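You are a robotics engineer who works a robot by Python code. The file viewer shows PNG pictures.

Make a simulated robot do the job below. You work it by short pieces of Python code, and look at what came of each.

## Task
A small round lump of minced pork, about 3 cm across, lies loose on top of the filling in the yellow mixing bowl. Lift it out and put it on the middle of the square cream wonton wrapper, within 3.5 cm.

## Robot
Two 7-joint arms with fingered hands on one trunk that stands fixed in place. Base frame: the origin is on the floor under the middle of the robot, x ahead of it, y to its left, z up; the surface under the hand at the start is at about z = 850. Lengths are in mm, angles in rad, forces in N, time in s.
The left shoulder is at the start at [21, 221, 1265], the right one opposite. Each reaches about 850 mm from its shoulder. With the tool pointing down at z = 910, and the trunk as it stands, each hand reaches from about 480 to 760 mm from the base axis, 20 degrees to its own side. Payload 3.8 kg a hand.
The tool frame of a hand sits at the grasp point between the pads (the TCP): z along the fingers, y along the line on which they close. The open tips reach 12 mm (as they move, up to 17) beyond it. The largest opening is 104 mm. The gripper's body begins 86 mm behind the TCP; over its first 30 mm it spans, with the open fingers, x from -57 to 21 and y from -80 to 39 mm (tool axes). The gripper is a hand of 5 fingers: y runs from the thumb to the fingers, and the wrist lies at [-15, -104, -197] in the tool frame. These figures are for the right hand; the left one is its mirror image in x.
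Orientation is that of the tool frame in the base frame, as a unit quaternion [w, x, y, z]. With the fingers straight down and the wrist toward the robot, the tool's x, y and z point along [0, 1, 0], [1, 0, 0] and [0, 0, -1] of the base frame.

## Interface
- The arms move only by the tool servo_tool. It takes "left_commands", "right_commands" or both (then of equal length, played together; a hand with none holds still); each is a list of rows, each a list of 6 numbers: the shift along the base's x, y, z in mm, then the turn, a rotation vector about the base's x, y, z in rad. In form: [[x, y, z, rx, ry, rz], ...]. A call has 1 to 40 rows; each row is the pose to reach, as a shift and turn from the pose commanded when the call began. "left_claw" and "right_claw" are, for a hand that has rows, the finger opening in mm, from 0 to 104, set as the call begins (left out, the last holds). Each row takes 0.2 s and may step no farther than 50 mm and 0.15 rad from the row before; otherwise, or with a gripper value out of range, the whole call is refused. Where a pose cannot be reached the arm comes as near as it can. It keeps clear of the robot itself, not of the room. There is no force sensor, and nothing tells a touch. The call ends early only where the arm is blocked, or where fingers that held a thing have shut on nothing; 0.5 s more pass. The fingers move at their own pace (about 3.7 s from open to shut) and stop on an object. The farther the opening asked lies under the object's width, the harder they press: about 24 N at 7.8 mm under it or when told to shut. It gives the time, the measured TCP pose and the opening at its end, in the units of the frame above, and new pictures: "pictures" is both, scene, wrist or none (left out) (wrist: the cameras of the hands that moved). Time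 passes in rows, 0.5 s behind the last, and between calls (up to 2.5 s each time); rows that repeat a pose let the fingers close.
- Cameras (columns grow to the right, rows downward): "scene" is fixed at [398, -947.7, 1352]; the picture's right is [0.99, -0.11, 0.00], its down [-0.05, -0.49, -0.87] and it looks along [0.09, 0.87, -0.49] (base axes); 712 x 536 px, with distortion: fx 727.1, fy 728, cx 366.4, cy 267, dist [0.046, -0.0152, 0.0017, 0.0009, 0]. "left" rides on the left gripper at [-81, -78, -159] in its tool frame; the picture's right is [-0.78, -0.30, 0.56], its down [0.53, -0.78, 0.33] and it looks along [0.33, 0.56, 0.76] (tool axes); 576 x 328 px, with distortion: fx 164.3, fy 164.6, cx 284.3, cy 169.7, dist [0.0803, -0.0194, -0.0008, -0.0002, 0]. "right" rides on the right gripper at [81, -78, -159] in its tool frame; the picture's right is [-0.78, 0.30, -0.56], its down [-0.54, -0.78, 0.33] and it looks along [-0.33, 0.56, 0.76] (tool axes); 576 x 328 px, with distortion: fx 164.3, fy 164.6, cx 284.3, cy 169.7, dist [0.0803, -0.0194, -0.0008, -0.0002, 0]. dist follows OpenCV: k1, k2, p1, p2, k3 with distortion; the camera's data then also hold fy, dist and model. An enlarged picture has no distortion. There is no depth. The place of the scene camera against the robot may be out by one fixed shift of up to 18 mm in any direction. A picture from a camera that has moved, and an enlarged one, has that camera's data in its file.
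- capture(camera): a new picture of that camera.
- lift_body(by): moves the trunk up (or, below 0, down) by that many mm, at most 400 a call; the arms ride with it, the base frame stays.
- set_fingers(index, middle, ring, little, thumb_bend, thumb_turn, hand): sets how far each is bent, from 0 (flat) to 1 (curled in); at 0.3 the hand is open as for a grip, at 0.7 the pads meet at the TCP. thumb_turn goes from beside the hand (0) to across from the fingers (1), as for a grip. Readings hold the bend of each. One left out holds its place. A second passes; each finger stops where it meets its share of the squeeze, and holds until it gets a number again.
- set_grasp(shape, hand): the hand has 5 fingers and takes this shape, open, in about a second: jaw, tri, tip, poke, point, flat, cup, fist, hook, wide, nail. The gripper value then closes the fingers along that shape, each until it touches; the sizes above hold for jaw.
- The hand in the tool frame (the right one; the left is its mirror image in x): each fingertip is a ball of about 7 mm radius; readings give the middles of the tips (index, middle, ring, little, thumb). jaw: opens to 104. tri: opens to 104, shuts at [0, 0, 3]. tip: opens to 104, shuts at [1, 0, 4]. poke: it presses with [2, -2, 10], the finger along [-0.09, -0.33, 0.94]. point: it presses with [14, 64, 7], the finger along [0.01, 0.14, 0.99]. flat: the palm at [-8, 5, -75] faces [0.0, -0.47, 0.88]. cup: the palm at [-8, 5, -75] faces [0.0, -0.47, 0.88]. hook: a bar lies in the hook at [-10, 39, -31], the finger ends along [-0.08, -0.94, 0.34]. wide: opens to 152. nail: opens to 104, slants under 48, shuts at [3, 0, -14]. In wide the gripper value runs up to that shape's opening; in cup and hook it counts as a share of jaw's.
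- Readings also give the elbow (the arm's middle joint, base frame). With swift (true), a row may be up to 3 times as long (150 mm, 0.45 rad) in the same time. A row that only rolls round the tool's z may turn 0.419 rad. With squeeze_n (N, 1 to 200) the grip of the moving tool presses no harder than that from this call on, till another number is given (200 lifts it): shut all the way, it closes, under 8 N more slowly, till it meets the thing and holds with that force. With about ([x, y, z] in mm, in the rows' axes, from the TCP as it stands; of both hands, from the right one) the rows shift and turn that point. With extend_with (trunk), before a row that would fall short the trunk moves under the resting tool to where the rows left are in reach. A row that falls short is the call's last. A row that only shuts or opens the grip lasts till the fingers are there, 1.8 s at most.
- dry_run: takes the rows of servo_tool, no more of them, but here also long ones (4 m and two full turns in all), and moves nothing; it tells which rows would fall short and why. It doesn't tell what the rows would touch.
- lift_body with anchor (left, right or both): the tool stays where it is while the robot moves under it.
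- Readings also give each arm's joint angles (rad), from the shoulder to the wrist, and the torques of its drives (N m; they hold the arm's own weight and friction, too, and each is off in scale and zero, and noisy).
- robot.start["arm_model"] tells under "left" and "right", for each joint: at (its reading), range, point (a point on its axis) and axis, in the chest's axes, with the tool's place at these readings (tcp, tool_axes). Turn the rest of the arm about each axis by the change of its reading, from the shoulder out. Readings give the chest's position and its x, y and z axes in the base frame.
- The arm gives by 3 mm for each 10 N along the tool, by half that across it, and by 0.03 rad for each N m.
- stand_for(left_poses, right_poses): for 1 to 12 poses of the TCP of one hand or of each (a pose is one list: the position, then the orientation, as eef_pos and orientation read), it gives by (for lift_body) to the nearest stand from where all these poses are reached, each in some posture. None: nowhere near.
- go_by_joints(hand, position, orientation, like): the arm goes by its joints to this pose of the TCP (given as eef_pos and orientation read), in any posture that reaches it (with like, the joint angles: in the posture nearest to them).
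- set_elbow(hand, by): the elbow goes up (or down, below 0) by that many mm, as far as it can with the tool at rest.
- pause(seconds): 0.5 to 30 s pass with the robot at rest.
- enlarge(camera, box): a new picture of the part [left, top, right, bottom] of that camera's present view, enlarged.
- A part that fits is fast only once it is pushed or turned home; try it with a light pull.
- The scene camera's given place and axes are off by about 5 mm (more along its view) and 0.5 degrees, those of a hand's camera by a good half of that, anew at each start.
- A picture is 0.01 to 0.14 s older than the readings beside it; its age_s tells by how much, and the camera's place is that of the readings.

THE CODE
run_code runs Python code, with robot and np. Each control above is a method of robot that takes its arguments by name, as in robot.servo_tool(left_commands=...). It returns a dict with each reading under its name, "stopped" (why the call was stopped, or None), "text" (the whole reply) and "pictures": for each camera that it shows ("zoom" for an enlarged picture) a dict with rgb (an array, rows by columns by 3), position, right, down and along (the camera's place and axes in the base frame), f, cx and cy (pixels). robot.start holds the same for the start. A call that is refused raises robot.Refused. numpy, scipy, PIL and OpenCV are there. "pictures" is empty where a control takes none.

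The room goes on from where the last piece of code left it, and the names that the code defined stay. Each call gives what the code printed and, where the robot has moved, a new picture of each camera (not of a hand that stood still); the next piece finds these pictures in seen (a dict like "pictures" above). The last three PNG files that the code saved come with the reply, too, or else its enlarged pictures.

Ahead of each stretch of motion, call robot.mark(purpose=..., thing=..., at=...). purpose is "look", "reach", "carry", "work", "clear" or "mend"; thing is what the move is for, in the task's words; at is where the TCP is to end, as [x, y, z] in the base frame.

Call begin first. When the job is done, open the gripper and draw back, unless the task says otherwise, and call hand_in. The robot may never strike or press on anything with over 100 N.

Request:
begin()

```text
The code runs in /workdir/runs/start0.
time_s: 0.0
left_eef_pos: [363.3, -25.7, 1053.5]
left_orientation: [0.0, 0.707, 0.707, 0.0]
left_finger_gap: 103.7
left_shape: jaw
left_bend: [0.3, 0.3, 0.3, 0.3, 0.3, 0.97]
left_fingertips: [[-5.9, 58.4, 3.3], [11.3, 58.7, 4.2], [27.4, 60.6, 0.0], [42.9, 56.5, -19.6], [0.4, -59.0, 2.1]]
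left_joint angles: [0.29, -0.211, -0.75, 2.211, -0.461, -2.004, 0.469]
left_joint torques: [9.52, -6.86, 0.37, 7.95, -0.24, 0.88, -0.09]
left_elbow: [111.9, 141.3, 998.8]
right_eef_pos: [278.1, -422.9, 1093.3]
right_orientation: [0.0, 0.707, 0.707, 0.0]
right_finger_gap: 103.7
right_shape: jaw
right_bend: [0.3, 0.3, 0.3, 0.3, 0.3, 0.97]
right_fingertips: [[5.8, 57.9, 3.0], [-10.7, 59.4, 4.3], [-28.1, 59.0, 0.4], [-43.3, 57.4, -18.8], [0.6, -59.9, 2.1]]
right_joint angles: [-0.255, 0.564, 1.007, 2.457, 1.091, -1.857, -0.038]
right_joint torques: [2.49, 8.02, 4.21, 2.31, 0.02, 0.56, 0.01]
right_elbow: [-33.1, -397.7, 1034.6]
trunk travel left (down, up): [-337.0, 119.0]
chest position: [-18.6, 0.2, 1266.5]
chest axes: [[0.9992, 0.0002, -0.0389], [-0.0002, 1.0, 0.0001], [0.0389, -0.0001, 0.9992]]
at 0 s; pictures: scene, right, left
```

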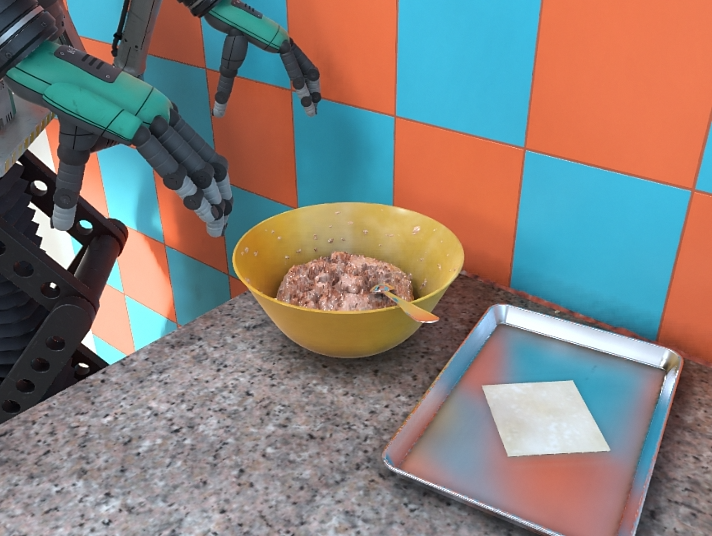

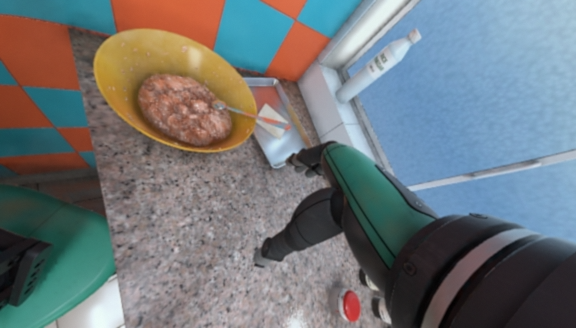

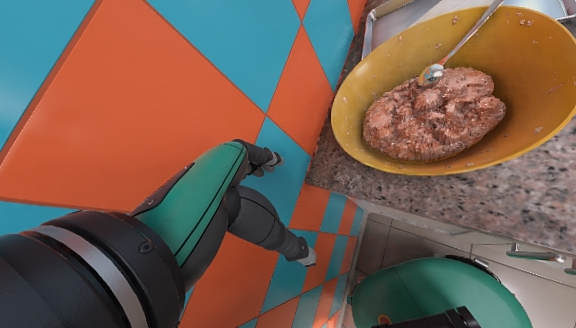

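```python
from PIL import Image
import cv2
print(robot.start.keys())
for k,p in robot.start['pictures'].items():
    print(k,{a:b for a,b in p.items() if a!='rgb'})
zs=robot.enlarge(camera='scene',box=[265,230,425,330])
zl=robot.enlarge(camera='left',box=[350,50,520,175])
zr=robot.enlarge(camera='right',box=[125,60,245,155])
for n,z in (('zs',zs),('zl',zl),('zr',zr)):
    p=z['pictures']['zoom'];print(n,p['rgb'].shape,{a:b for a,b in p.items() if a!='rgb'})
    Image.fromarray(p['rgb']).save(n+'.png')
print(robot.start['arm_model'])
```

```text
dict_keys(['stopped', 'text', 'time_s', 'left_eef_pos', 'left_orientation', 'left_finger_gap', 'left_shape', 'left_bend', 'left_fingertips', 'left_joint angles', 'left_joint torques', 'left_elbow', 'right_eef_pos', 'right_orientation', 'right_finger_gap', 'right_shape', 'right_bend', 'right_fingertips', 'right_joint angles', 'right_joint torques', 'right_elbow', 'trunk travel left (down, up)', 'chest position', 'chest axes', 'pictures', 'arm_model'])
scene {'position': array([ 398. , -947.7, 1352. ]), 'right': array([ 0.9942, -0.1071,  0.    ]), 'down': array([-0.0526, -0.4884, -0.871 ]), 'along': array([ 0.0933,  0.866 , -0.4912]), 'f': 727.1, 'cx': 366.4, 'cy': 267.0, 'fy': 728.0, 'dist': array([ 0.046 , -0.0152,  0.0017,  0.0009,  0.    ]), 'model': 'radial', 'age_s': 0.106}
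right {'position': array([ 201.5, -341.5, 1253.3]), 'right': array([ 0.2947, -0.7764,  0.557 ]), 'down': array([-0.777 , -0.5339, -0.3333]), 'along': array([ 0.5562, -0.3346, -0.7608]), 'f': 164.3, 'cx': 284.3, 'cy': 169.7, 'fy': 164.6, 'dist': array([ 0.0803, -0.0194, -0.0008, -0.0002,  0.    ]), 'model': 'radial', 'age_s': 0.12}
left {'position': array([ 285. , -106.6, 1213.3]), 'right': array([-0.2956, -0.7757, -0.5576]), 'down': array([-0.7773,  0.5347, -0.3318]), 'along': array([ 0.5555,  0.3352, -0.7609]), 'f': 164.3, 'cx': 284.3, 'cy': 169.7, 'fy': 164.6, 'dist': array([ 0.0803, -0.0194, -0.0008, -0.0002,  0.    ]), 'model': 'radial', 'age_s': 0.109}
zs (539, 712, 3) {'position': array([ 398. , -947.7, 1352. ]), 'right': array([ 0.9942, -0.1071,  0.    ]), 'down': array([-0.0526, -0.4884, -0.871 ]), 'along': array([ 0.0933,  0.866 , -0.4912]), 'f': 3237.8, 'cx': 451.1, 'cy': 211.5, 'age_s': 0.106}
zl (326, 576, 3) {'position': array([ 285. , -106.6, 1213.3]), 'right': array([-0.2956, -0.7757, -0.5576]), 'down': array([-0.7773,  0.5347, -0.3318]), 'along': array([ 0.5555,  0.3352, -0.7609]), 'f': 448.2, 'cx': -95.7, 'cy': 312.0, 'age_s': 0.109}
zr (326, 576, 3) {'position': array([ 201.5, -341.5, 1253.3]), 'right': array([ 0.2947, -0.7764,  0.557 ]), 'down': array([-0.777 , -0.5339, -0.3333]), 'along': array([ 0.5562, -0.3346, -0.7608]), 'f': 582.9, 'cx': 623.1, 'cy': 375.3, 'age_s': 0.12}
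{'left': {'at': [0.29007, -0.21049, -0.75119, 2.21151, -0.46059, -2.00416, 0.46914], 'range': [[-1.15192, 2.96706], [-0.40143, 2.56563], [-2.56563, 2.56563], [0.03491, 2.51327], [-2.86234, 2.86234], [-2.00713, 2.00713], [-3.00197, 3.00197]], 'point': [[39.9, 152.2, 0.2], [39.9, 221.3, 0.2], [64.4, 202.9, -81.9], [141.1, 140.5, -263.2], [197.4, 80.7, -191.4], [278.0, -10.8, -4.6], [312.8, -10.8, -47.3]], 'axis': [[0.0, -1.0, 0.0001], [0.9582, 0.0, 0.2862], [-0.2799, 0.209, 0.937], [-0.6976, -0.7148, -0.0489], [-0.3615, 0.4101, -0.8373], [-0.35, -0.8921, -0.2858], [-0.6325, 0.0, 0.7746]], 'slides': [False, False, False, False, False, False, False], 'tcp': [390.0, -25.8, -197.7], 'tool_axes': [[-0.0002, 1.0, -0.0001], [0.9992, 0.0002, 0.0389], [0.0389, -0.0001, -0.9992]]}, 'right': {'at': [-0.25499, 0.56374, 1.00653, 2.45812, 1.09048, -1.8572, -0.03857], 'range': [[-1.15192, 2.96706], [-0.40143, 2.56563], [-2.56563, 2.56563], [0.03491, 2.51327], [-2.86234, 2.86234], [-2.00713, 2.00713], [-3.00197, 3.00197]], 'point': [[39.9, -151.9, 0.3], [39.9, -220.9, 0.3], [21.2, -267.8, -71.4], [-3.7, -398.1, -229.6], [66.0, -428.3, -151.4], [191.8, -436.5, 32.6], [226.6, -436.5, -10.0]], 'axis': [[0.0, -1.0, 0.0001], [-0.9677, 0.0, 0.2521], [-0.2131, -0.5345, -0.8179], [-0.7456, -0.452, 0.4896], [0.5639, -0.0366, 0.825], [-0.0297, -0.9993, -0.024], [0.6323, -0.0002, -0.7747]], 'slides': [False, False, False, False, False, False, False], 'tcp': [303.8, -421.5, -160.4], 'tool_axes': [[-0.0002, 1.0, -0.0004], [0.9992, 0.0002, 0.0387], [0.0387, -0.0004, -0.9992]]}}
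at 0 s; pictures: zs.png, zl.png, zr.png
```

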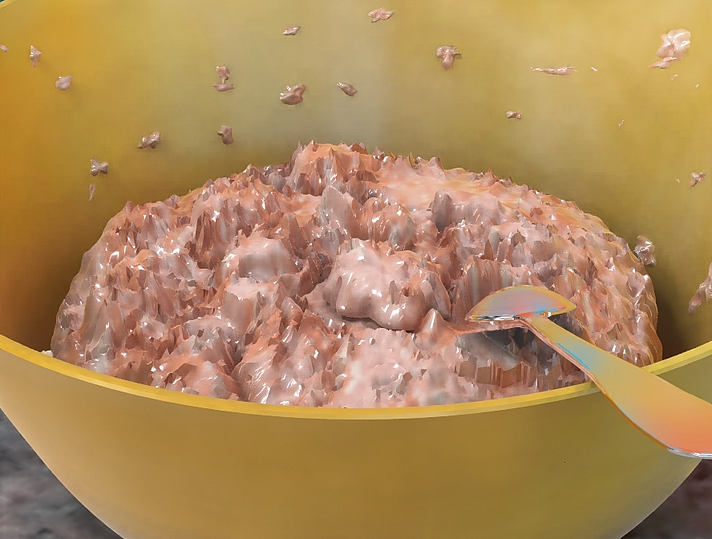

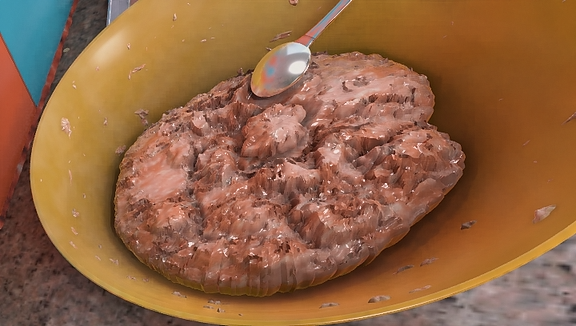

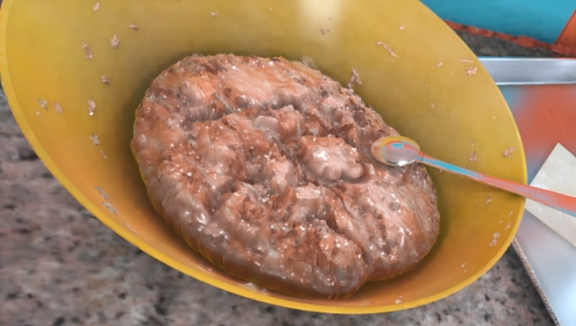

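```python
def ray(p,uv):
    if 'dist' in p:
        K=np.array([[p['f'],0,p['cx']],[0,p['fy'],p['cy']],[0,0,1.]])
        x,y=cv2.undistortPoints(np.array([[uv]],float),K,p['dist'])[0,0]
    else:
        x,y=(uv[0]-p['cx'])/p['f'],(uv[1]-p['cy'])/p['f']
    d=p['right']*x+p['down']*y+p['along']
    return p['position'],d/np.linalg.norm(d)
def tri(*obs):
    A=np.zeros((3,3));b=np.zeros(3);rs=[ray(*o) for o in obs]
    for o,d in rs:
        M=np.eye(3)-np.outer(d,d);A+=M;b+=M@o
    X=np.linalg.solve(A,b)
    return X.round(1),[round(float(np.linalg.norm(np.cross(X-o,d))),1) for o,d in rs]
def atz(p,uv,z):
    o,d=ray(p,uv);return (o+d*(z-o[2])/d[2]).round(1)
def proj(p,X):
    v=np.atleast_2d(X)-p['position'];c=np.stack([v@p['right'],v@p['down'],v@p['along']],1)
    if 'dist' in p:
        K=np.array([[p['f'],0,p['cx']],[0,p['fy'],p['cy']],[0,0,1.]])
        return cv2.projectPoints(c,np.zeros(3),np.zeros(3),K,p['dist'])[0][:,0]
    return c[:,:2]/c[:,2:]*p['f']+[p['cx'],p['cy']]
Z=lambda z:z['pictures']['zoom']
print(tri((Z(zs),(385,285)),(Z(zl),(275,132)),(Z(zr),(330,160))))
print(tri((Z(zs),(520,303)),(Z(zl),(281,69)),(Z(zr),(396,151))))
zs2=Z(robot.enlarge(camera='scene',box=[315,255,405,320]))
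zl2=Z(robot.enlarge(camera='left',box=[395,62,470,120]))
zr2=Z(robot.enlarge(camera='right',box=[175,88,235,125]))
for n,p in (('zs',zs2),('zl',zl2),('zr',zr2)):
    Image.fromarray(p['rgb']).resize((p['rgb'].shape[1]*2,p['rgb'].shape[0]*2),Image.LANCZOS).save(n+'.png')
```

```text
(array([ 452.5, -246.4,  927.3]), [7.3, 3.8, 5.6])
(array([ 483.6, -271.4,  934.3]), [7.8, 4.5, 5.5])
at 0 s; pictures: zs.png, zl.png, zr.png
```

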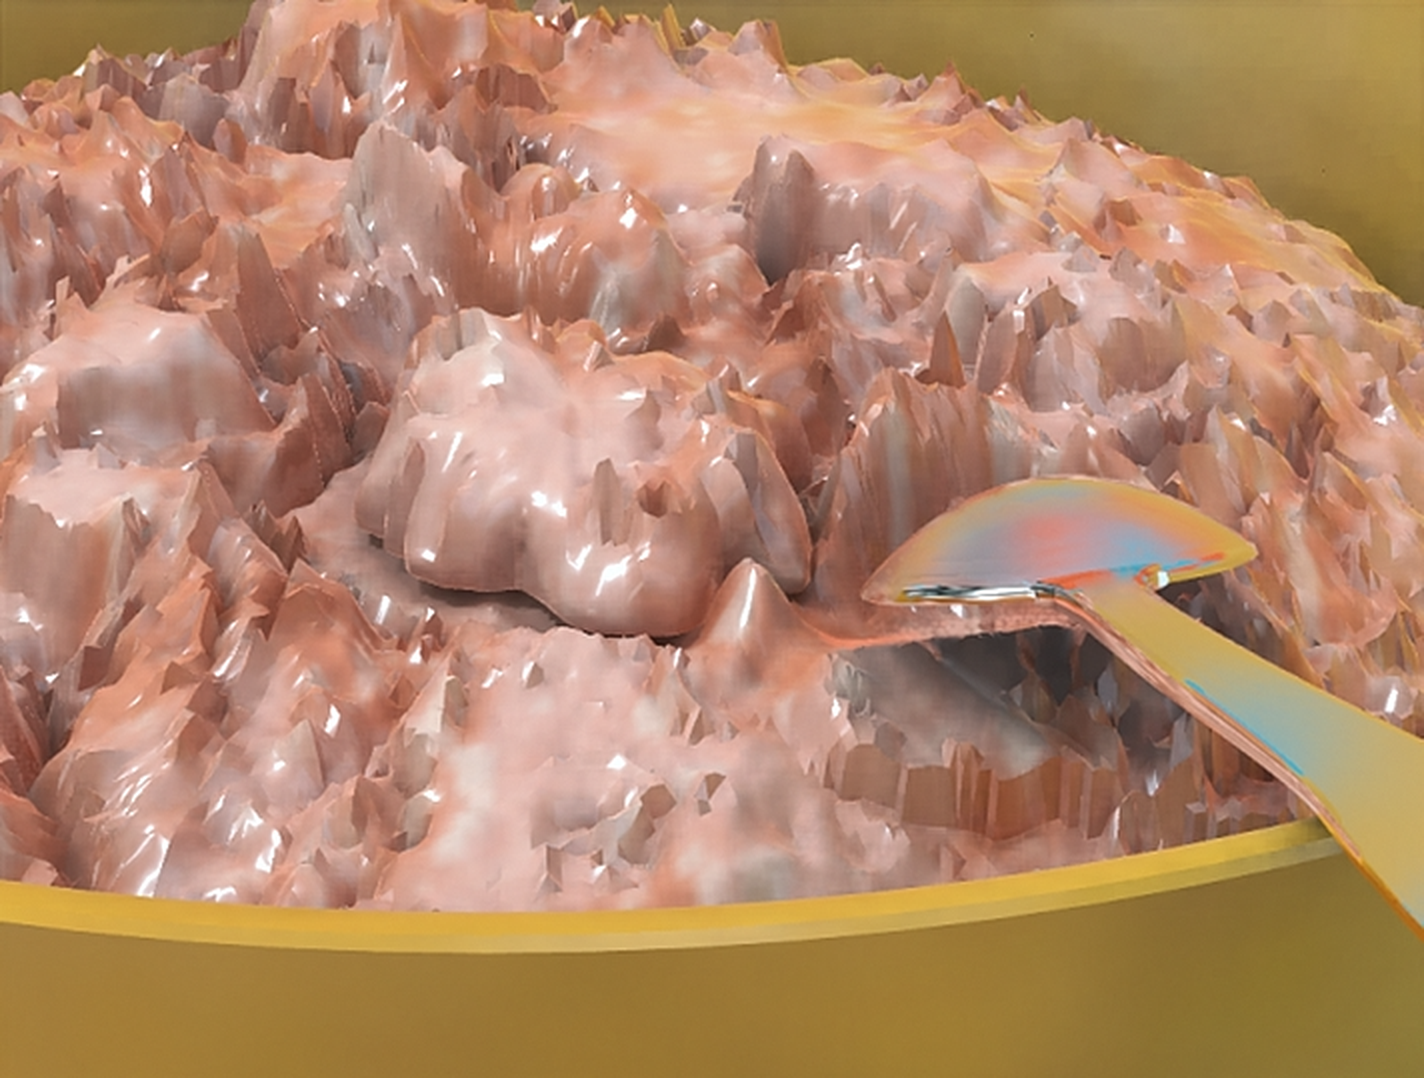

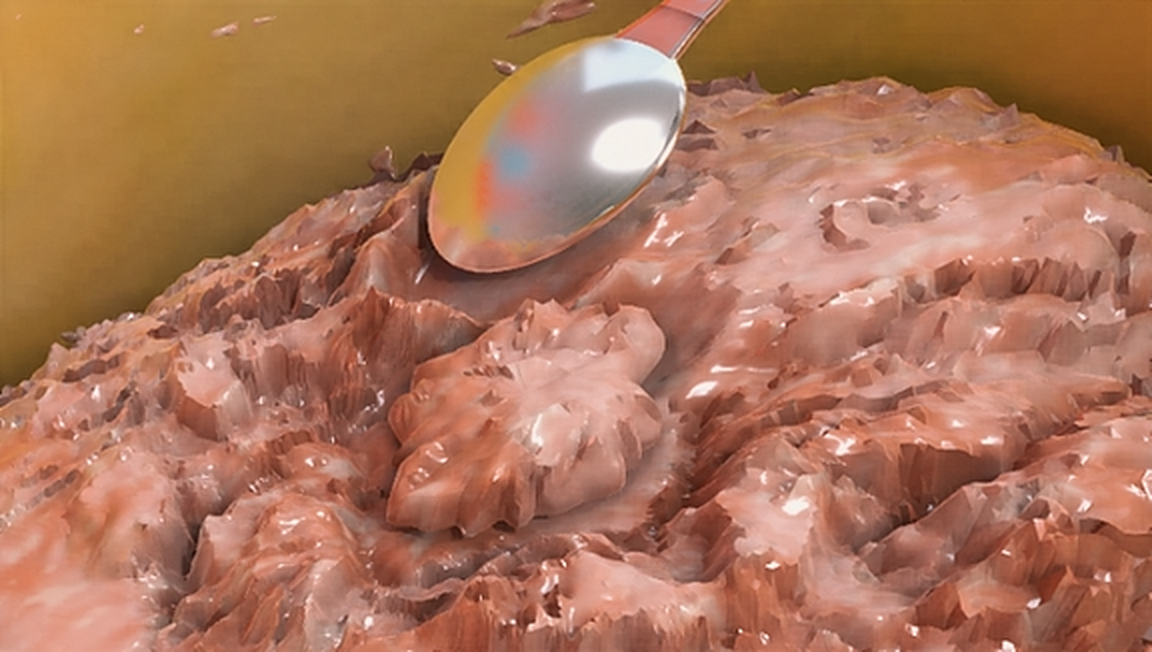

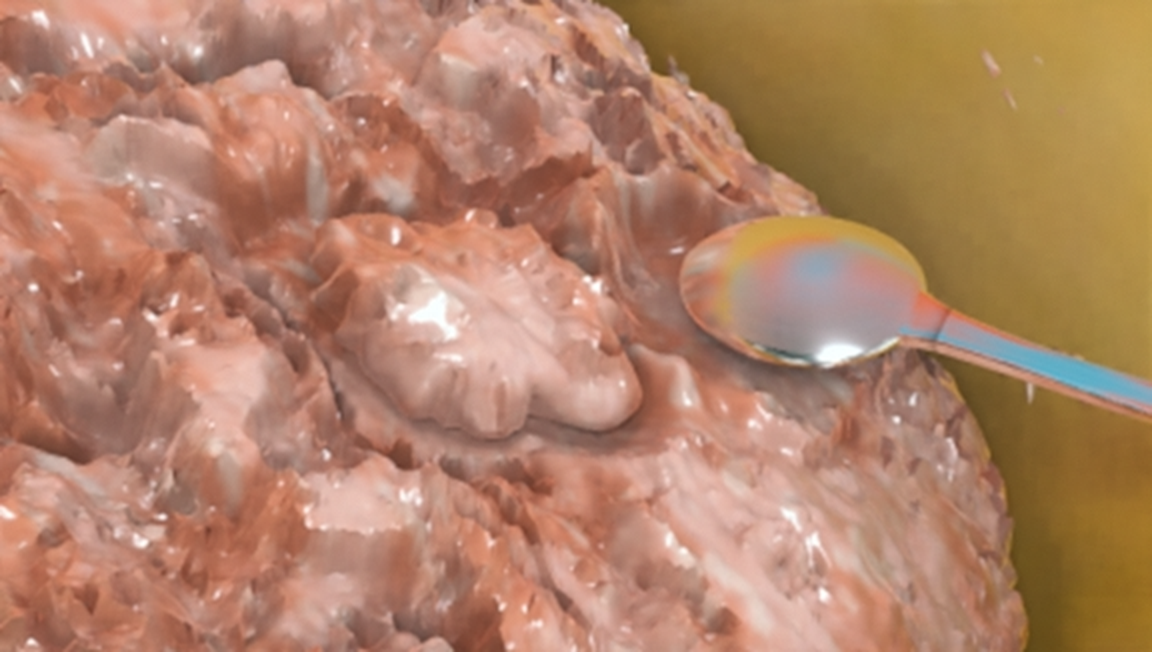

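```python
P=robot.start['pictures']
h=lambda u,v:(u/2-.25,v/2-.25)
print('lump LR',tri((zl2,h(530,415)),(zr2,h(475,322))))
print('lump all',tri((zl2,h(530,415)),(zr2,h(475,322)),(zs2,h(585,480))))
print('knob LR',tri((zl2,h(635,335)),(zr2,h(600,390))), tri((zl2,h(635,335)),(zr2,h(600,390)),(zs2,h(635,570))))
print('neck',tri((zl2,h(686,10)),(zr2,h(942,326))))
print('spoonc',tri((zl2,h(558,155)),(zr2,h(802,290))))
print('spoon tip',tri((zl2,h(465,268)),(zr2,h(682,272))))
a=Z(robot.enlarge(camera='scene',box=[30,140,250,260]))
b=Z(robot.enlarge(camera='scene',box=[200,50,330,130]))
c=Z(robot.enlarge(camera='scene',box=[220,185,480,370]))
zsa,zsb,zsc=a,b,c
for n,p in (('a',a),('b',b),('c',c)):
    Image.fromarray(p['rgb']).resize((p['rgb'].shape[1]*2,p['rgb'].shape[0]*2),Image.LANCZOS).save(n+'.png')
from scipy.spatial.transform import Rotation as Rot
def Rq(q): return Rot.from_quat([q[1],q[2],q[3],q[0]])
for hd,p in (('right',a),('left',b)):
    T=Rq(robot.start[hd+'_orientation']).apply(np.array(robot.start[hd+'_fingertips']))+robot.start[hd+'_eef_pos']
    print(T.round(1),(proj(p,T)*2).round())
```

```text
lump LR (array([ 455.6, -248.3,  919.2]), [0.8, 0.8])
lump all (array([ 453.4, -246.3,  927.8]), [3.5, 4.7, 6.4])
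knob LR (array([ 457.7, -263.5,  919.3]), [1.1, 1.1]) (array([ 455.3, -261. ,  928.5]), [4.1, 5.0, 6.9])
neck (array([ 488. , -290.8,  933.7]), [1.0, 1.0])
spoonc (array([ 486.6, -273.8,  924.4]), [1.1, 1.1])
spoon tip (array([ 484.7, -260.2,  915.8]), [0.8, 0.8])
[[ 336.  -417.1 1090.3]
 [ 337.5 -433.6 1089. ]
 [ 337.1 -451.  1092.9]
 [ 335.5 -466.2 1112.1]
 [ 218.2 -422.3 1091.2]] [[1216.  748.]
 [1221.  819.]
 [1203.  858.]
 [1162.  770.]
 [ 210.  808.]]
[[ 421.7  -31.6 1050.2]
 [ 422.   -14.4 1049.3]
 [ 423.9    1.7 1053.5]
 [ 419.8   17.2 1073.1]
 [ 304.3  -25.3 1051.4]] [[1192.  904.]
 [1190.  865.]
 [1199.  790.]
 [1154.  595.]
 [ 188.  911.]]
at 0 s; pictures: a.png, b.png, c.png
```

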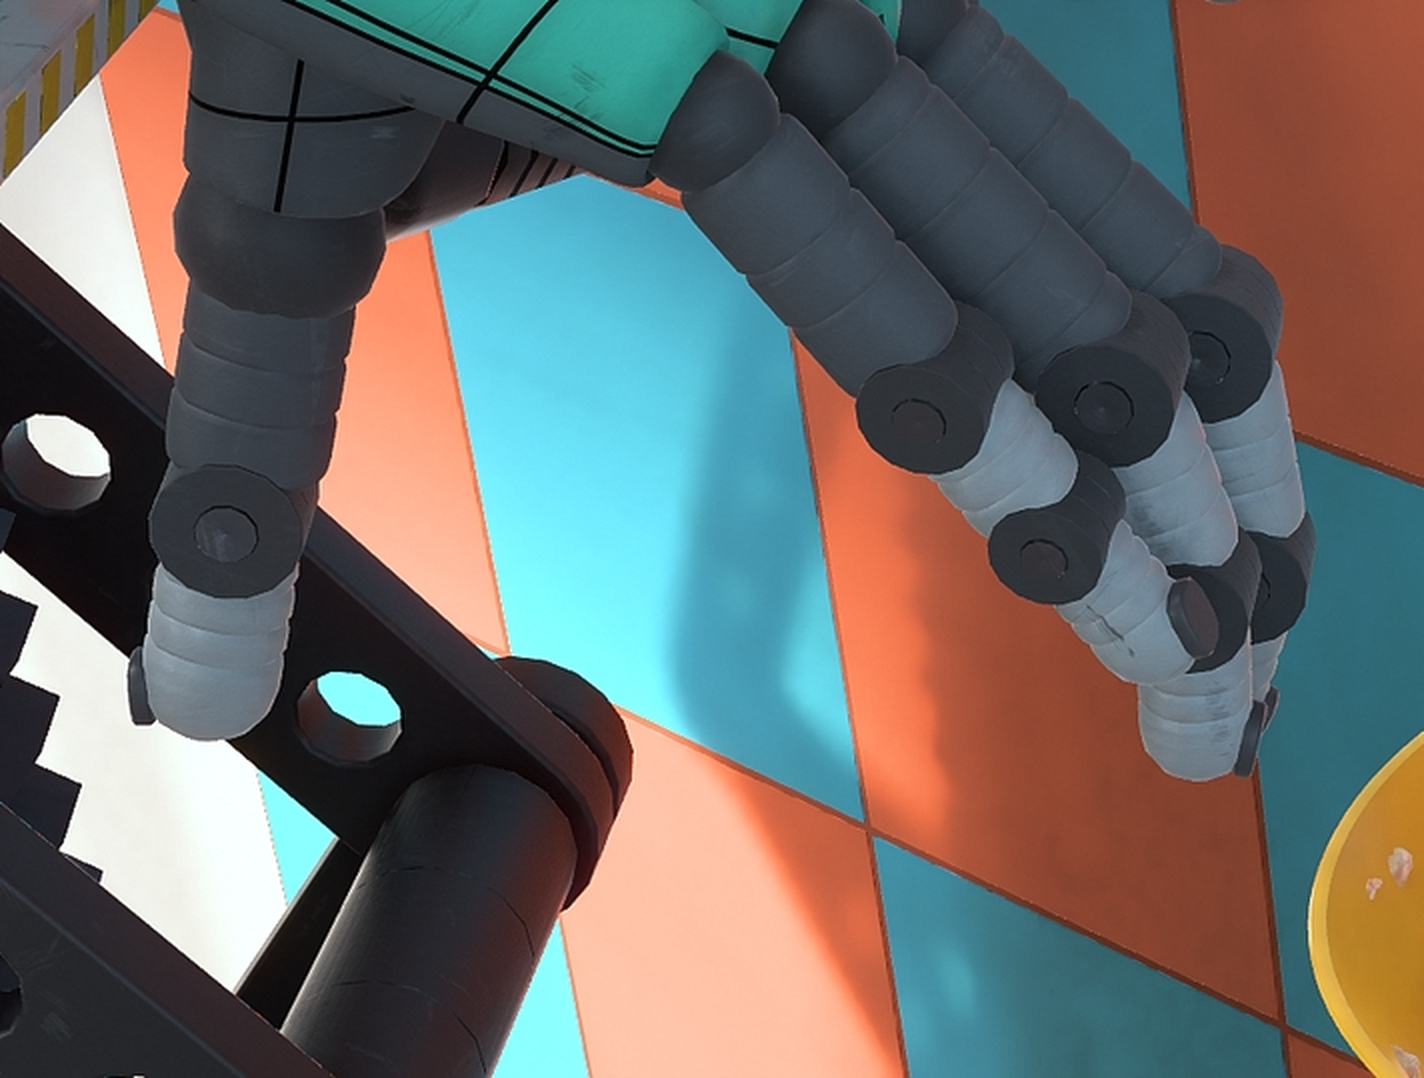

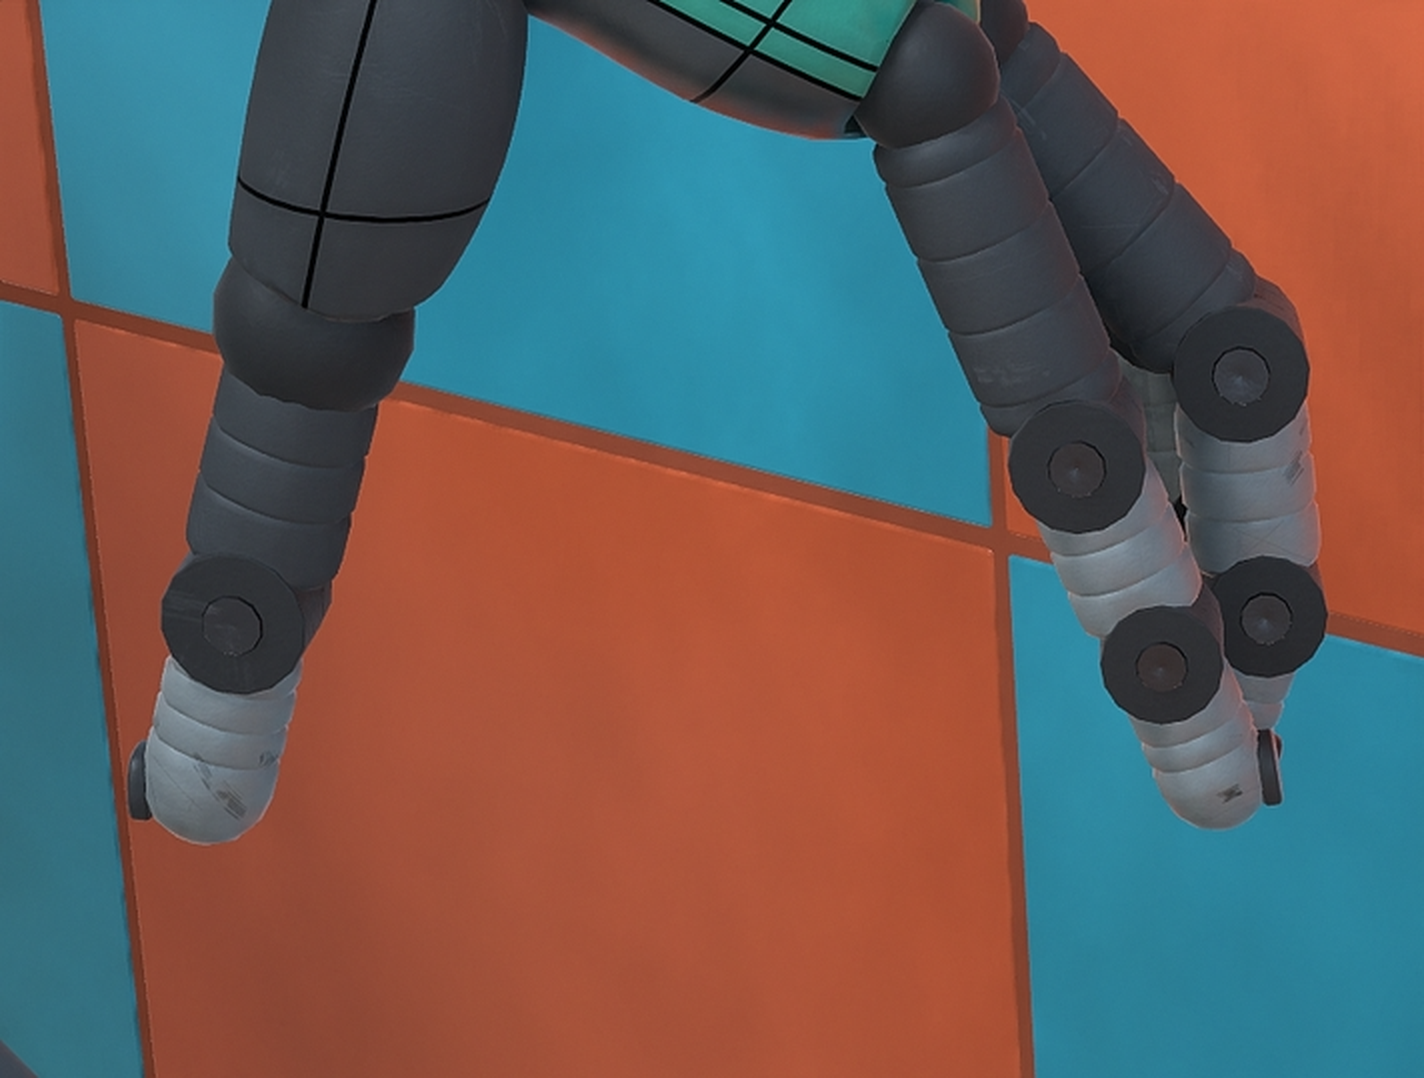

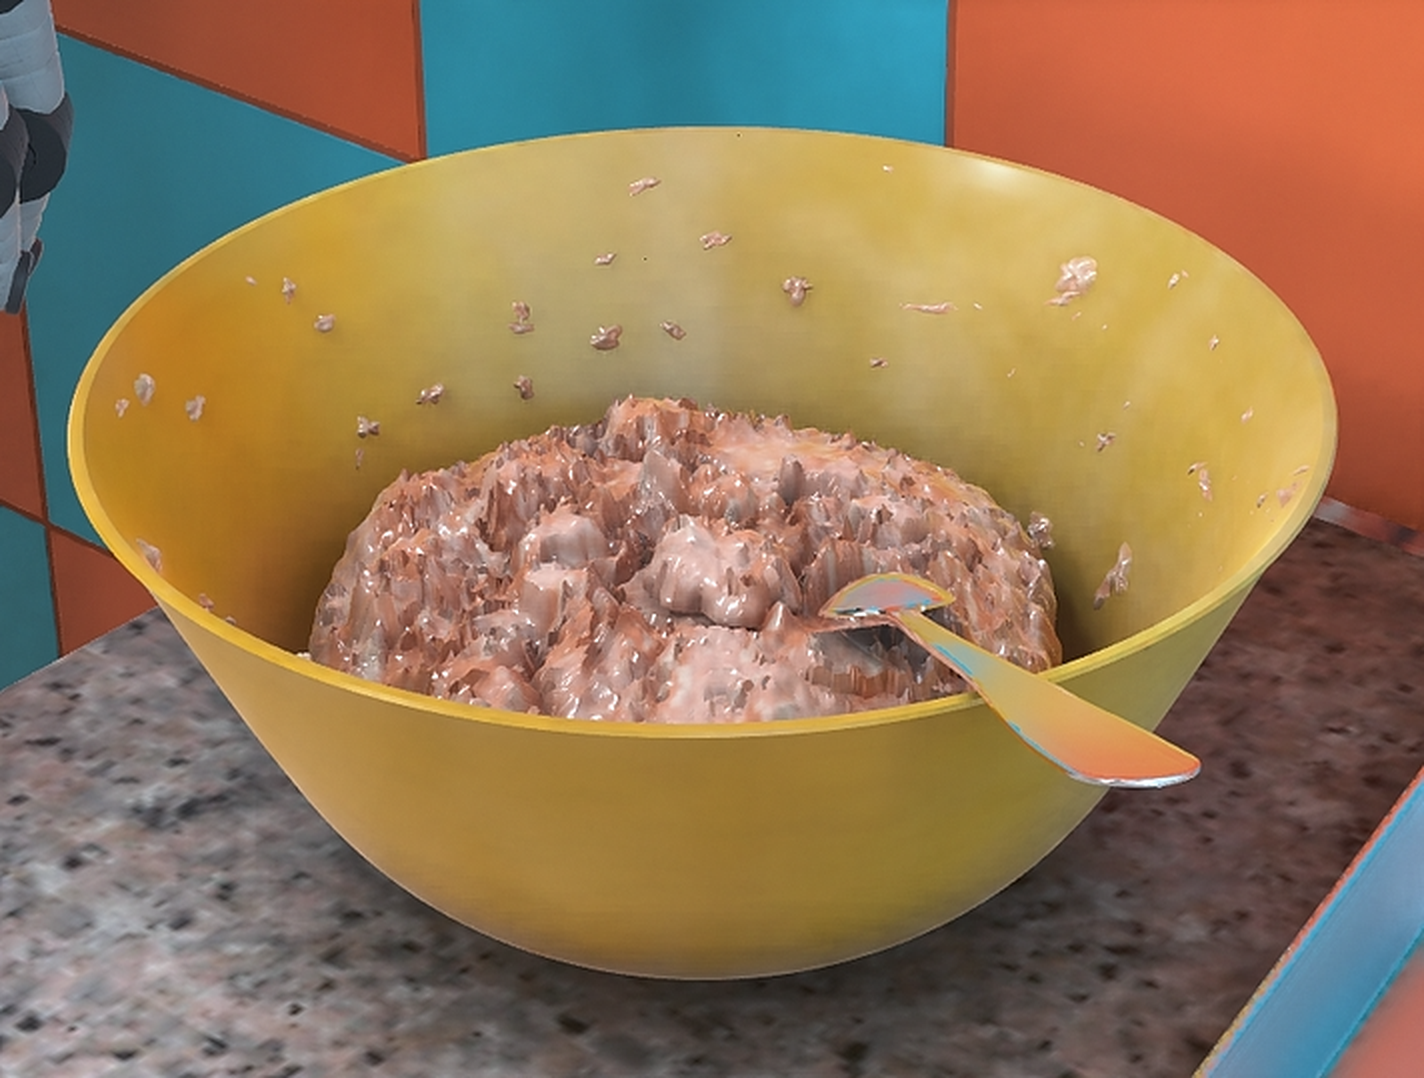

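```python
from scipy.optimize import least_squares
def tips(r,hd): return Rq(r[hd+'_orientation']).apply(np.array(r[hd+'_fingertips']))+r[hd+'_eef_pos']
TR,TL=tips(robot.start,'right'),tips(robot.start,'left')
cal=[(zsa,TR[4],h(212,678)),(zsa,TR[2],h(1195,725)),(zsa,TR[3],h(1150,630)),(zsb,TL[4],h(210,780)),(zsb,TL[0],h(1208,775))]
def adj(p,x):
    q=dict(p);R=Rot.from_rotvec(x[3:6]);q['position']=p['position']+x[:3]
    for k in ('right','down','along'):q[k]=R.apply(p[k])
    return q
def res(x):
    r=[]
    for p,X,uv in cal:
        o,d=ray(adj(p,x),uv);r+=list(np.cross(X-o,d)/1.0)
    for X,uv in (((455.6,-248.3,919.2),h(585,480)),((457.7,-263.5,919.3),h(635,570))):
        o,d=ray(adj(zs2,x),uv);r+=list(np.cross(X-o,d)/4.0)
    return np.r_[r,x[:3]/12,x[3:]/0.008]
s=least_squares(res,np.zeros(6));xs=s.x;print(xs,s.fun.round(1))
S=lambda p:adj(p,xs)
print('lump all',tri((zl2,h(530,415)),(zr2,h(475,322)),(S(zs2),h(585,480))))
print('knob',tri((zl2,h(635,335)),(zr2,h(600,390)),(S(zs2),h(635,570))))
for z in (850,853,856):
    W=np.array([atz(S(P['scene']),uv,z) for uv in ((483,386),(573,380.5),(610,450),(508,456))]);print(W,W.mean(0),np.linalg.norm(W-np.roll(W,1,0),axis=1))
print('spoon end',tri((S(zsc),h(1150,778)),(P['right'],(289,126))))
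rim=[h(*u) for u in ((68,440),(150,288),(420,160),(700,127),(950,148),(1250,275),(1337,430),(1250,578),(1060,680),(700,735),(400,702),(165,600))]
for z in (960,970,980,990):
    Q=np.array([atz(S(zsc),u,z) for u in rim])
    f=least_squares(lambda c:np.linalg.norm(Q[:,:2]-c[:2],axis=1)-c[2],[450,-240,130]);print(z,f.x,abs(f.fun).max())
    for cam,uvs in (('right',((94,68),(137,28),(256,110),(210,152))),('left',((331,115),(420,175),(500,6)))):
        print('   ',[round(np.linalg.norm(atz(P[cam],u,z)[:2]-f.x[:2]),1) for u in uvs])
w=Z(robot.enlarge(camera='scene',box=[440,350,650,490]));wr=Z(robot.enlarge(camera='right',box=[230,70,340,175]))
Image.fromarray(w['rgb']).save('a.png');Image.fromarray(wr['rgb']).resize((1152,652),Image.LANCZOS).save('b.png')
```

```text
[ 4.02450649e+00 -8.66042016e+00 -1.25886216e+01 -3.10698125e-04
  9.92503782e-04  7.05126577e-03] [-0.1 -0.1 -0.2  0.1  0.1  0.2  0.3  0.2  0.3  0.  -0.1 -0.3 -0.   0.
  0.1 -0.5 -0.1 -0.2 -0.2 -0.1 -0.2  0.3 -0.7 -1.  -0.   0.1  0.9]
lump all (array([ 456.5, -248.6,  917.6]), [0.8, 1.2, 0.5])
knob (array([ 458.4, -263.6,  918.5]), [1.3, 1.1, 0.3])
[[ 585.5 -360.9  850. ]
 [ 683.2 -360.9  850. ]
 [ 681.4 -464.9  850. ]
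 [ 584.  -463.8  850. ]] [ 633.525 -412.625  850.   ] [102.91093236  97.7        104.01557576  97.4062113 ]
[[ 584.4 -364.5  853. ]
 [ 681.4 -364.5  853. ]
 [ 679.7 -467.9  853. ]
 [ 582.9 -466.8  853. ]] [ 632.1   -415.925  853.   ] [102.31099648  97.         103.41397391  96.8062498 ]
[[ 583.3 -368.2  856. ]
 [ 679.7 -368.2  856. ]
 [ 678.  -470.9  856. ]
 [ 581.8 -469.8  856. ]] [ 630.7   -419.275  856.   ] [101.61107223  96.4        102.71406914  96.20628878]
spoon end (array([ 512.3, -429.9,  985. ]), [2.4, 2.4])
960 [ 452.93912048 -247.46891757  127.43534245] 1.1170466603998506
    [np.float64(134.3), np.float64(136.7), np.float64(115.9), np.float64(123.2)]
    [np.float64(136.8), np.float64(136.5), np.float64(110.0)]
970 [ 451.57334044 -266.15827639  124.09043245] 1.0965000505530327
    [np.float64(146.5), np.float64(145.7), np.float64(95.0), np.float64(116.7)]
    [np.float64(151.6), np.float64(151.3), np.float64(81.0)]
980 [ 450.23805878 -284.84696741  120.70963073] 1.0379454748560164
    [np.float64(158.8), np.float64(155.4), np.float64(74.1), np.float64(112.8)]
    [np.float64(167.8), np.float64(167.4), np.float64(52.2)]
990 [ 448.91175732 -303.51725213  117.37252287] 1.0373690056063225
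    [np.float64(171.0), np.float64(165.6), np.float64(53.5), np.float64(112.0)]
    [np.float64(184.8), np.float64(184.4), np.float64(24.4)]
at 0 s; pictures: a.png, b.png
```

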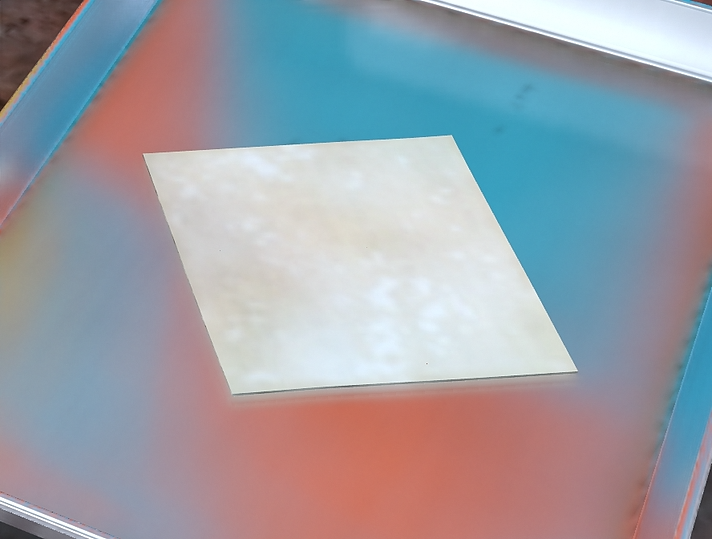

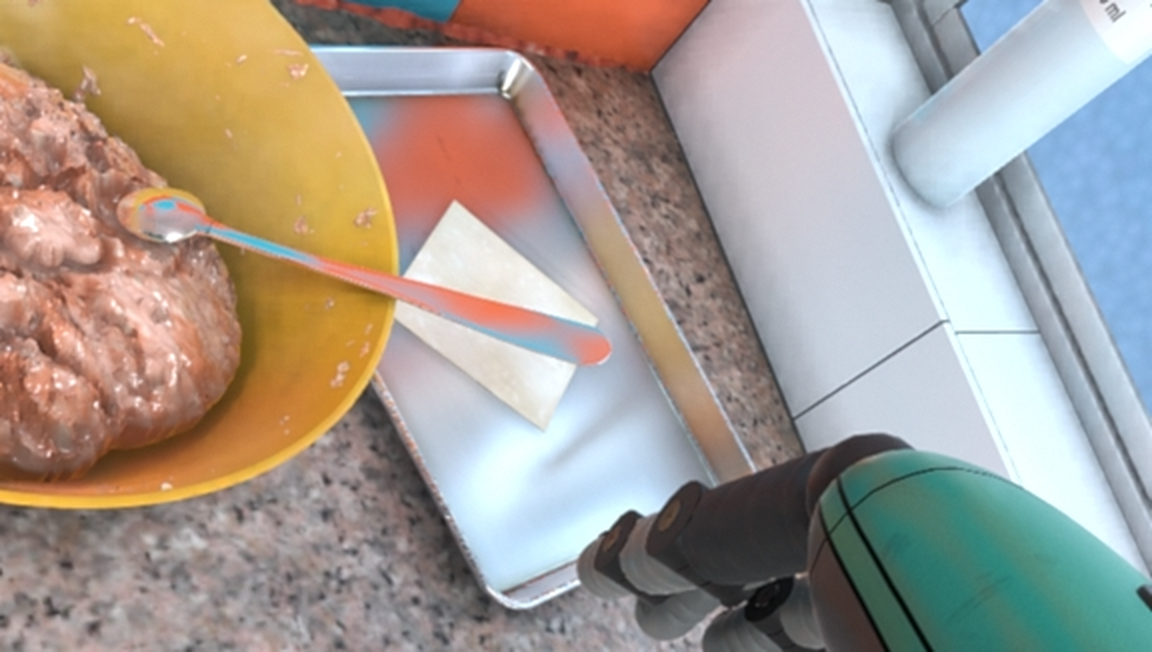

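```python
print(tri((S(w),(452,135.5)),(wr,h(455,200))),tri((S(w),(232,394)),(wr,h(544,430))))
def ortho(p,c,z,half=45,sc=6):
    n=int(2*half*sc);g=(np.arange(n)+.5)/sc-half
    X,Y=np.meshgrid(c[0]+g,c[1]-g)
    uv=proj(p,np.stack([X.ravel(),Y.ravel(),np.full(X.size,z)],1)).reshape(n,n,2).astype(np.float32)
    im=cv2.remap(p['rgb'],uv[...,0],uv[...,1],cv2.INTER_CUBIC).copy()
    for x in range(int(np.ceil((c[0]-half)/10))*10,int(c[0]+half),10):
        u=int((x-c[0]+half)*sc);cv2.putText(im,str(x),(u-14,12),0,.4,(0,0,255),1)
        for y in range(int(np.ceil((c[1]-half)/10))*10,int(c[1]+half),10):
            v=int((c[1]+half-y)*sc);cv2.circle(im,(u,v),1,(0,0,255),-1);cv2.putText(im,str(y),(0,v+4),0,.4,(0,0,255),1)
    return im
ims=[np.hstack([ortho(p,(456,-249),z) for p in (zl2,zr2,S(zs2))]) for z in (912,920)]
Image.fromarray(np.vstack(ims)).save('a.png')
```

```text
(array([ 683.2, -362.2,  852.8]), [1.7, 1.7]) (array([ 585.5, -464. ,  851.5]), [2.1, 2.1])
at 0 s; pictures: a.png
```

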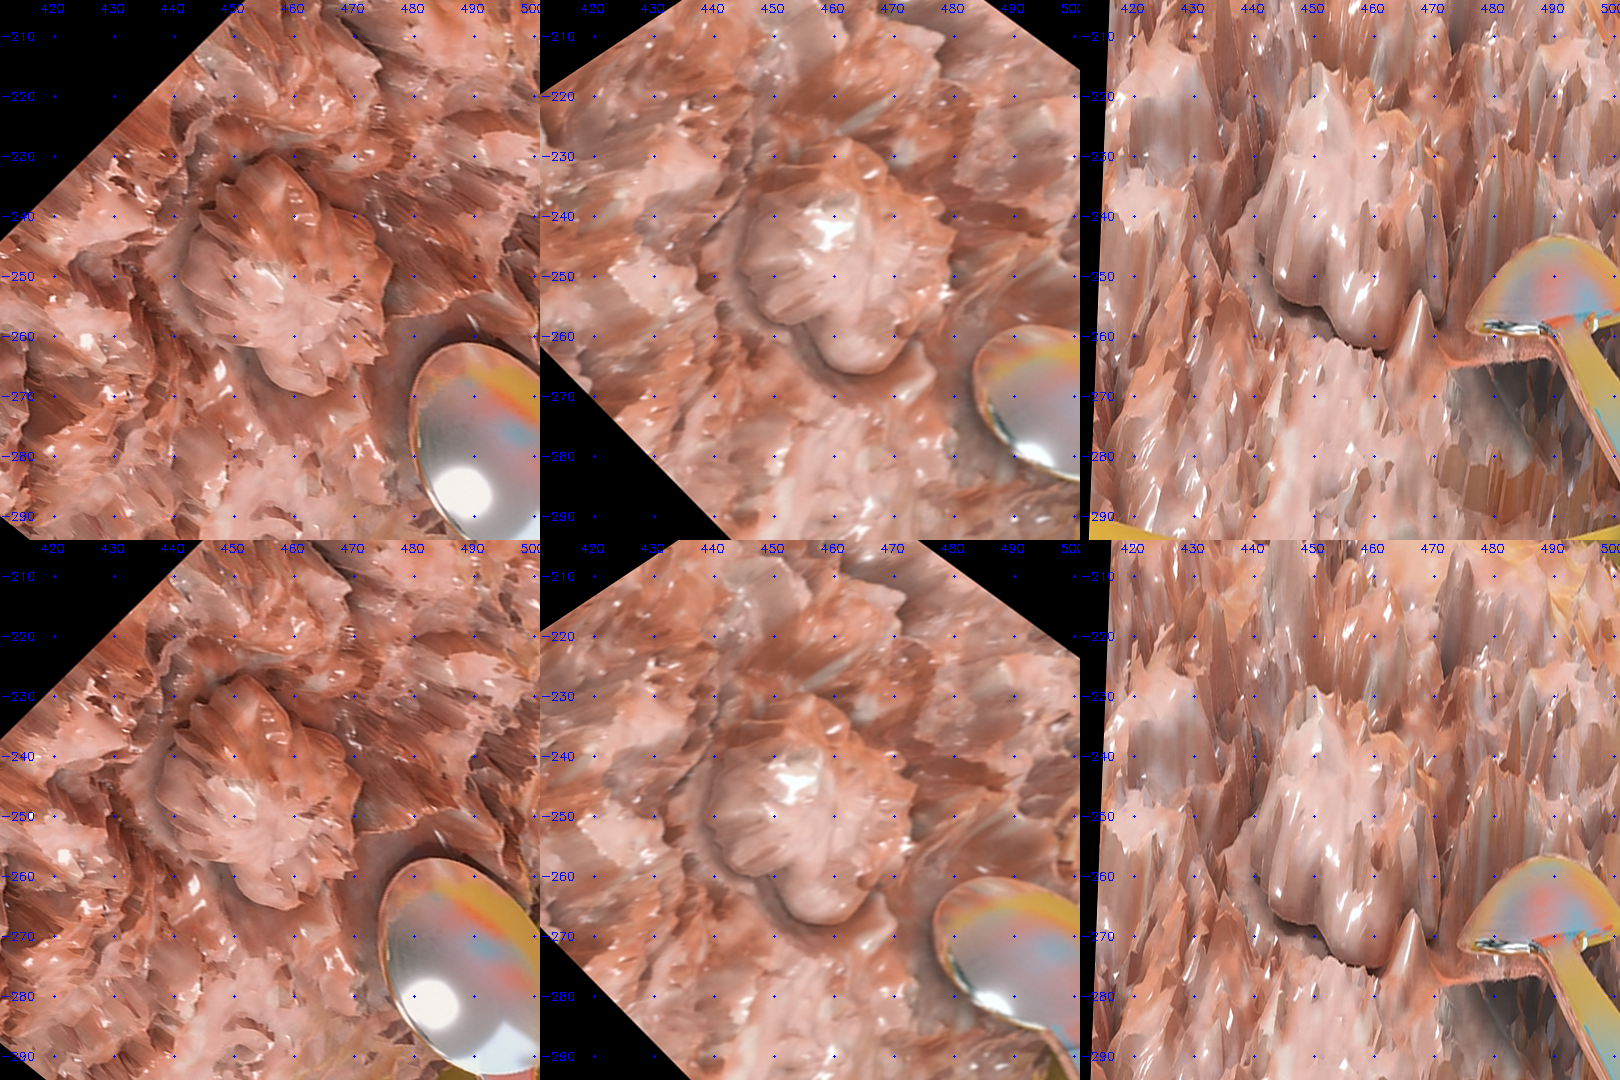

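```python
from scipy.ndimage import gaussian_filter as gf
def warp(p,c,z,half=45,sc=4):
    n=int(2*half*sc);g=(np.arange(n)+.5)/sc-half
    X,Y=np.meshgrid(c[0]+g,c[1]-g)
    uv=proj(p,np.stack([X.ravel(),Y.ravel(),(np.zeros_like(X)+z).ravel()],1)).reshape(n,n,2).astype(np.float32)
    return cv2.remap(p['rgb'],uv[...,0],uv[...,1],cv2.INTER_LINEAR).astype(float)
def feat(im):
    im=gf(im,(1.5,1.5,0))+5
    a=np.log(np.minimum(im[...,1],190));b=np.log(im[...,0]/im[...,2])
    return [a-gf(a,10),b-gf(b,10)]
def ncc(A,B,s=9):
    return sum(gf(a*b,s)/np.sqrt(gf(a*a,s)*gf(b*b,s)+1e-9) for a,b in zip(A,B))/2
c0=(457,-248);zz=np.arange(898,936,1.)
FL=[feat(warp(zl2,c0,z)) for z in zz]
best=None
for sh in (-3,-2,-1,0,1):
    q=adj(zr2,np.r_[sh*0.8,-sh*0.2,sh*0.55,0,0,0])
    C=np.array([ncc(FL[i],feat(warp(q,c0,z))) for i,z in enumerate(zz)])
    m=C.max(0)[90:270,90:270].mean();print(sh,m)
    if best is None or m>best[0]:best=(m,C)
H=zz[gf(best[1],(0,3,3)).argmax(0)]
def show(H,p,name):
    col=cv2.applyColorMap(((H-898)/38*255).clip(0,255).astype(np.uint8),cv2.COLORMAP_JET)[...,::-1]
    o=[cv2.resize(np.ascontiguousarray(i),None,fx=2,fy=2) for i in (col,warp(p,c0,gf(H,3)).astype(np.uint8))]
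    for im in o:
        for x in range(417,500,8):
            for y in range(-288,-205,8):
                u,v=int((x-c0[0]+45)*4),int((c0[1]+45-y)*4);cv2.putText(im,str(int(H[v,u]-900)),(2*u-8,2*v+4),0,.45,(0,0,0),1)
    Image.fromarray(np.hstack(o)).save(name)
show(H,zl2,'a.png')
p0=np.array(robot.start['right_eef_pos'])
for yaw in (0.4,0.7,1.0):
    rows=[list(np.array(t)-p0)+[0,0,y] for t,y in (((457,-248,1010),yaw),((457,-248,920),yaw),((457,-248,1020),yaw),((633,-414,1000),0),((633,-414,865),0))]
    print(robot.dry_run(right_commands=rows)['text'])
```

```text
-3 0.49740479019844563
-2 0.559521546026512
-1 0.43328047790118385
0 0.376751708192034
1 0.3590292517898917
every row is in reach
right fingertips at the last pose, as now bent (base frame): [[692.0, -407.0, 863.0], [693.0, -424.0, 862.0], [693.0, -441.0, 866.0], [691.0, -456.0, 885.0], [575.0, -413.0, 864.0]]
every row is in reach
right fingertips at the last pose, as now bent (base frame): [[692.0, -407.0, 863.0], [693.0, -424.0, 862.0], [693.0, -441.0, 866.0], [691.0, -456.0, 885.0], [575.0, -413.0, 864.0]]
every row is in reach
right fingertips at the last pose, as now bent (base frame): [[692.0, -407.0, 863.0], [693.0, -424.0, 862.0], [693.0, -441.0, 866.0], [691.0, -456.0, 885.0], [575.0, -413.0, 864.0]]
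at 0 s; pictures: scene, a.png
```

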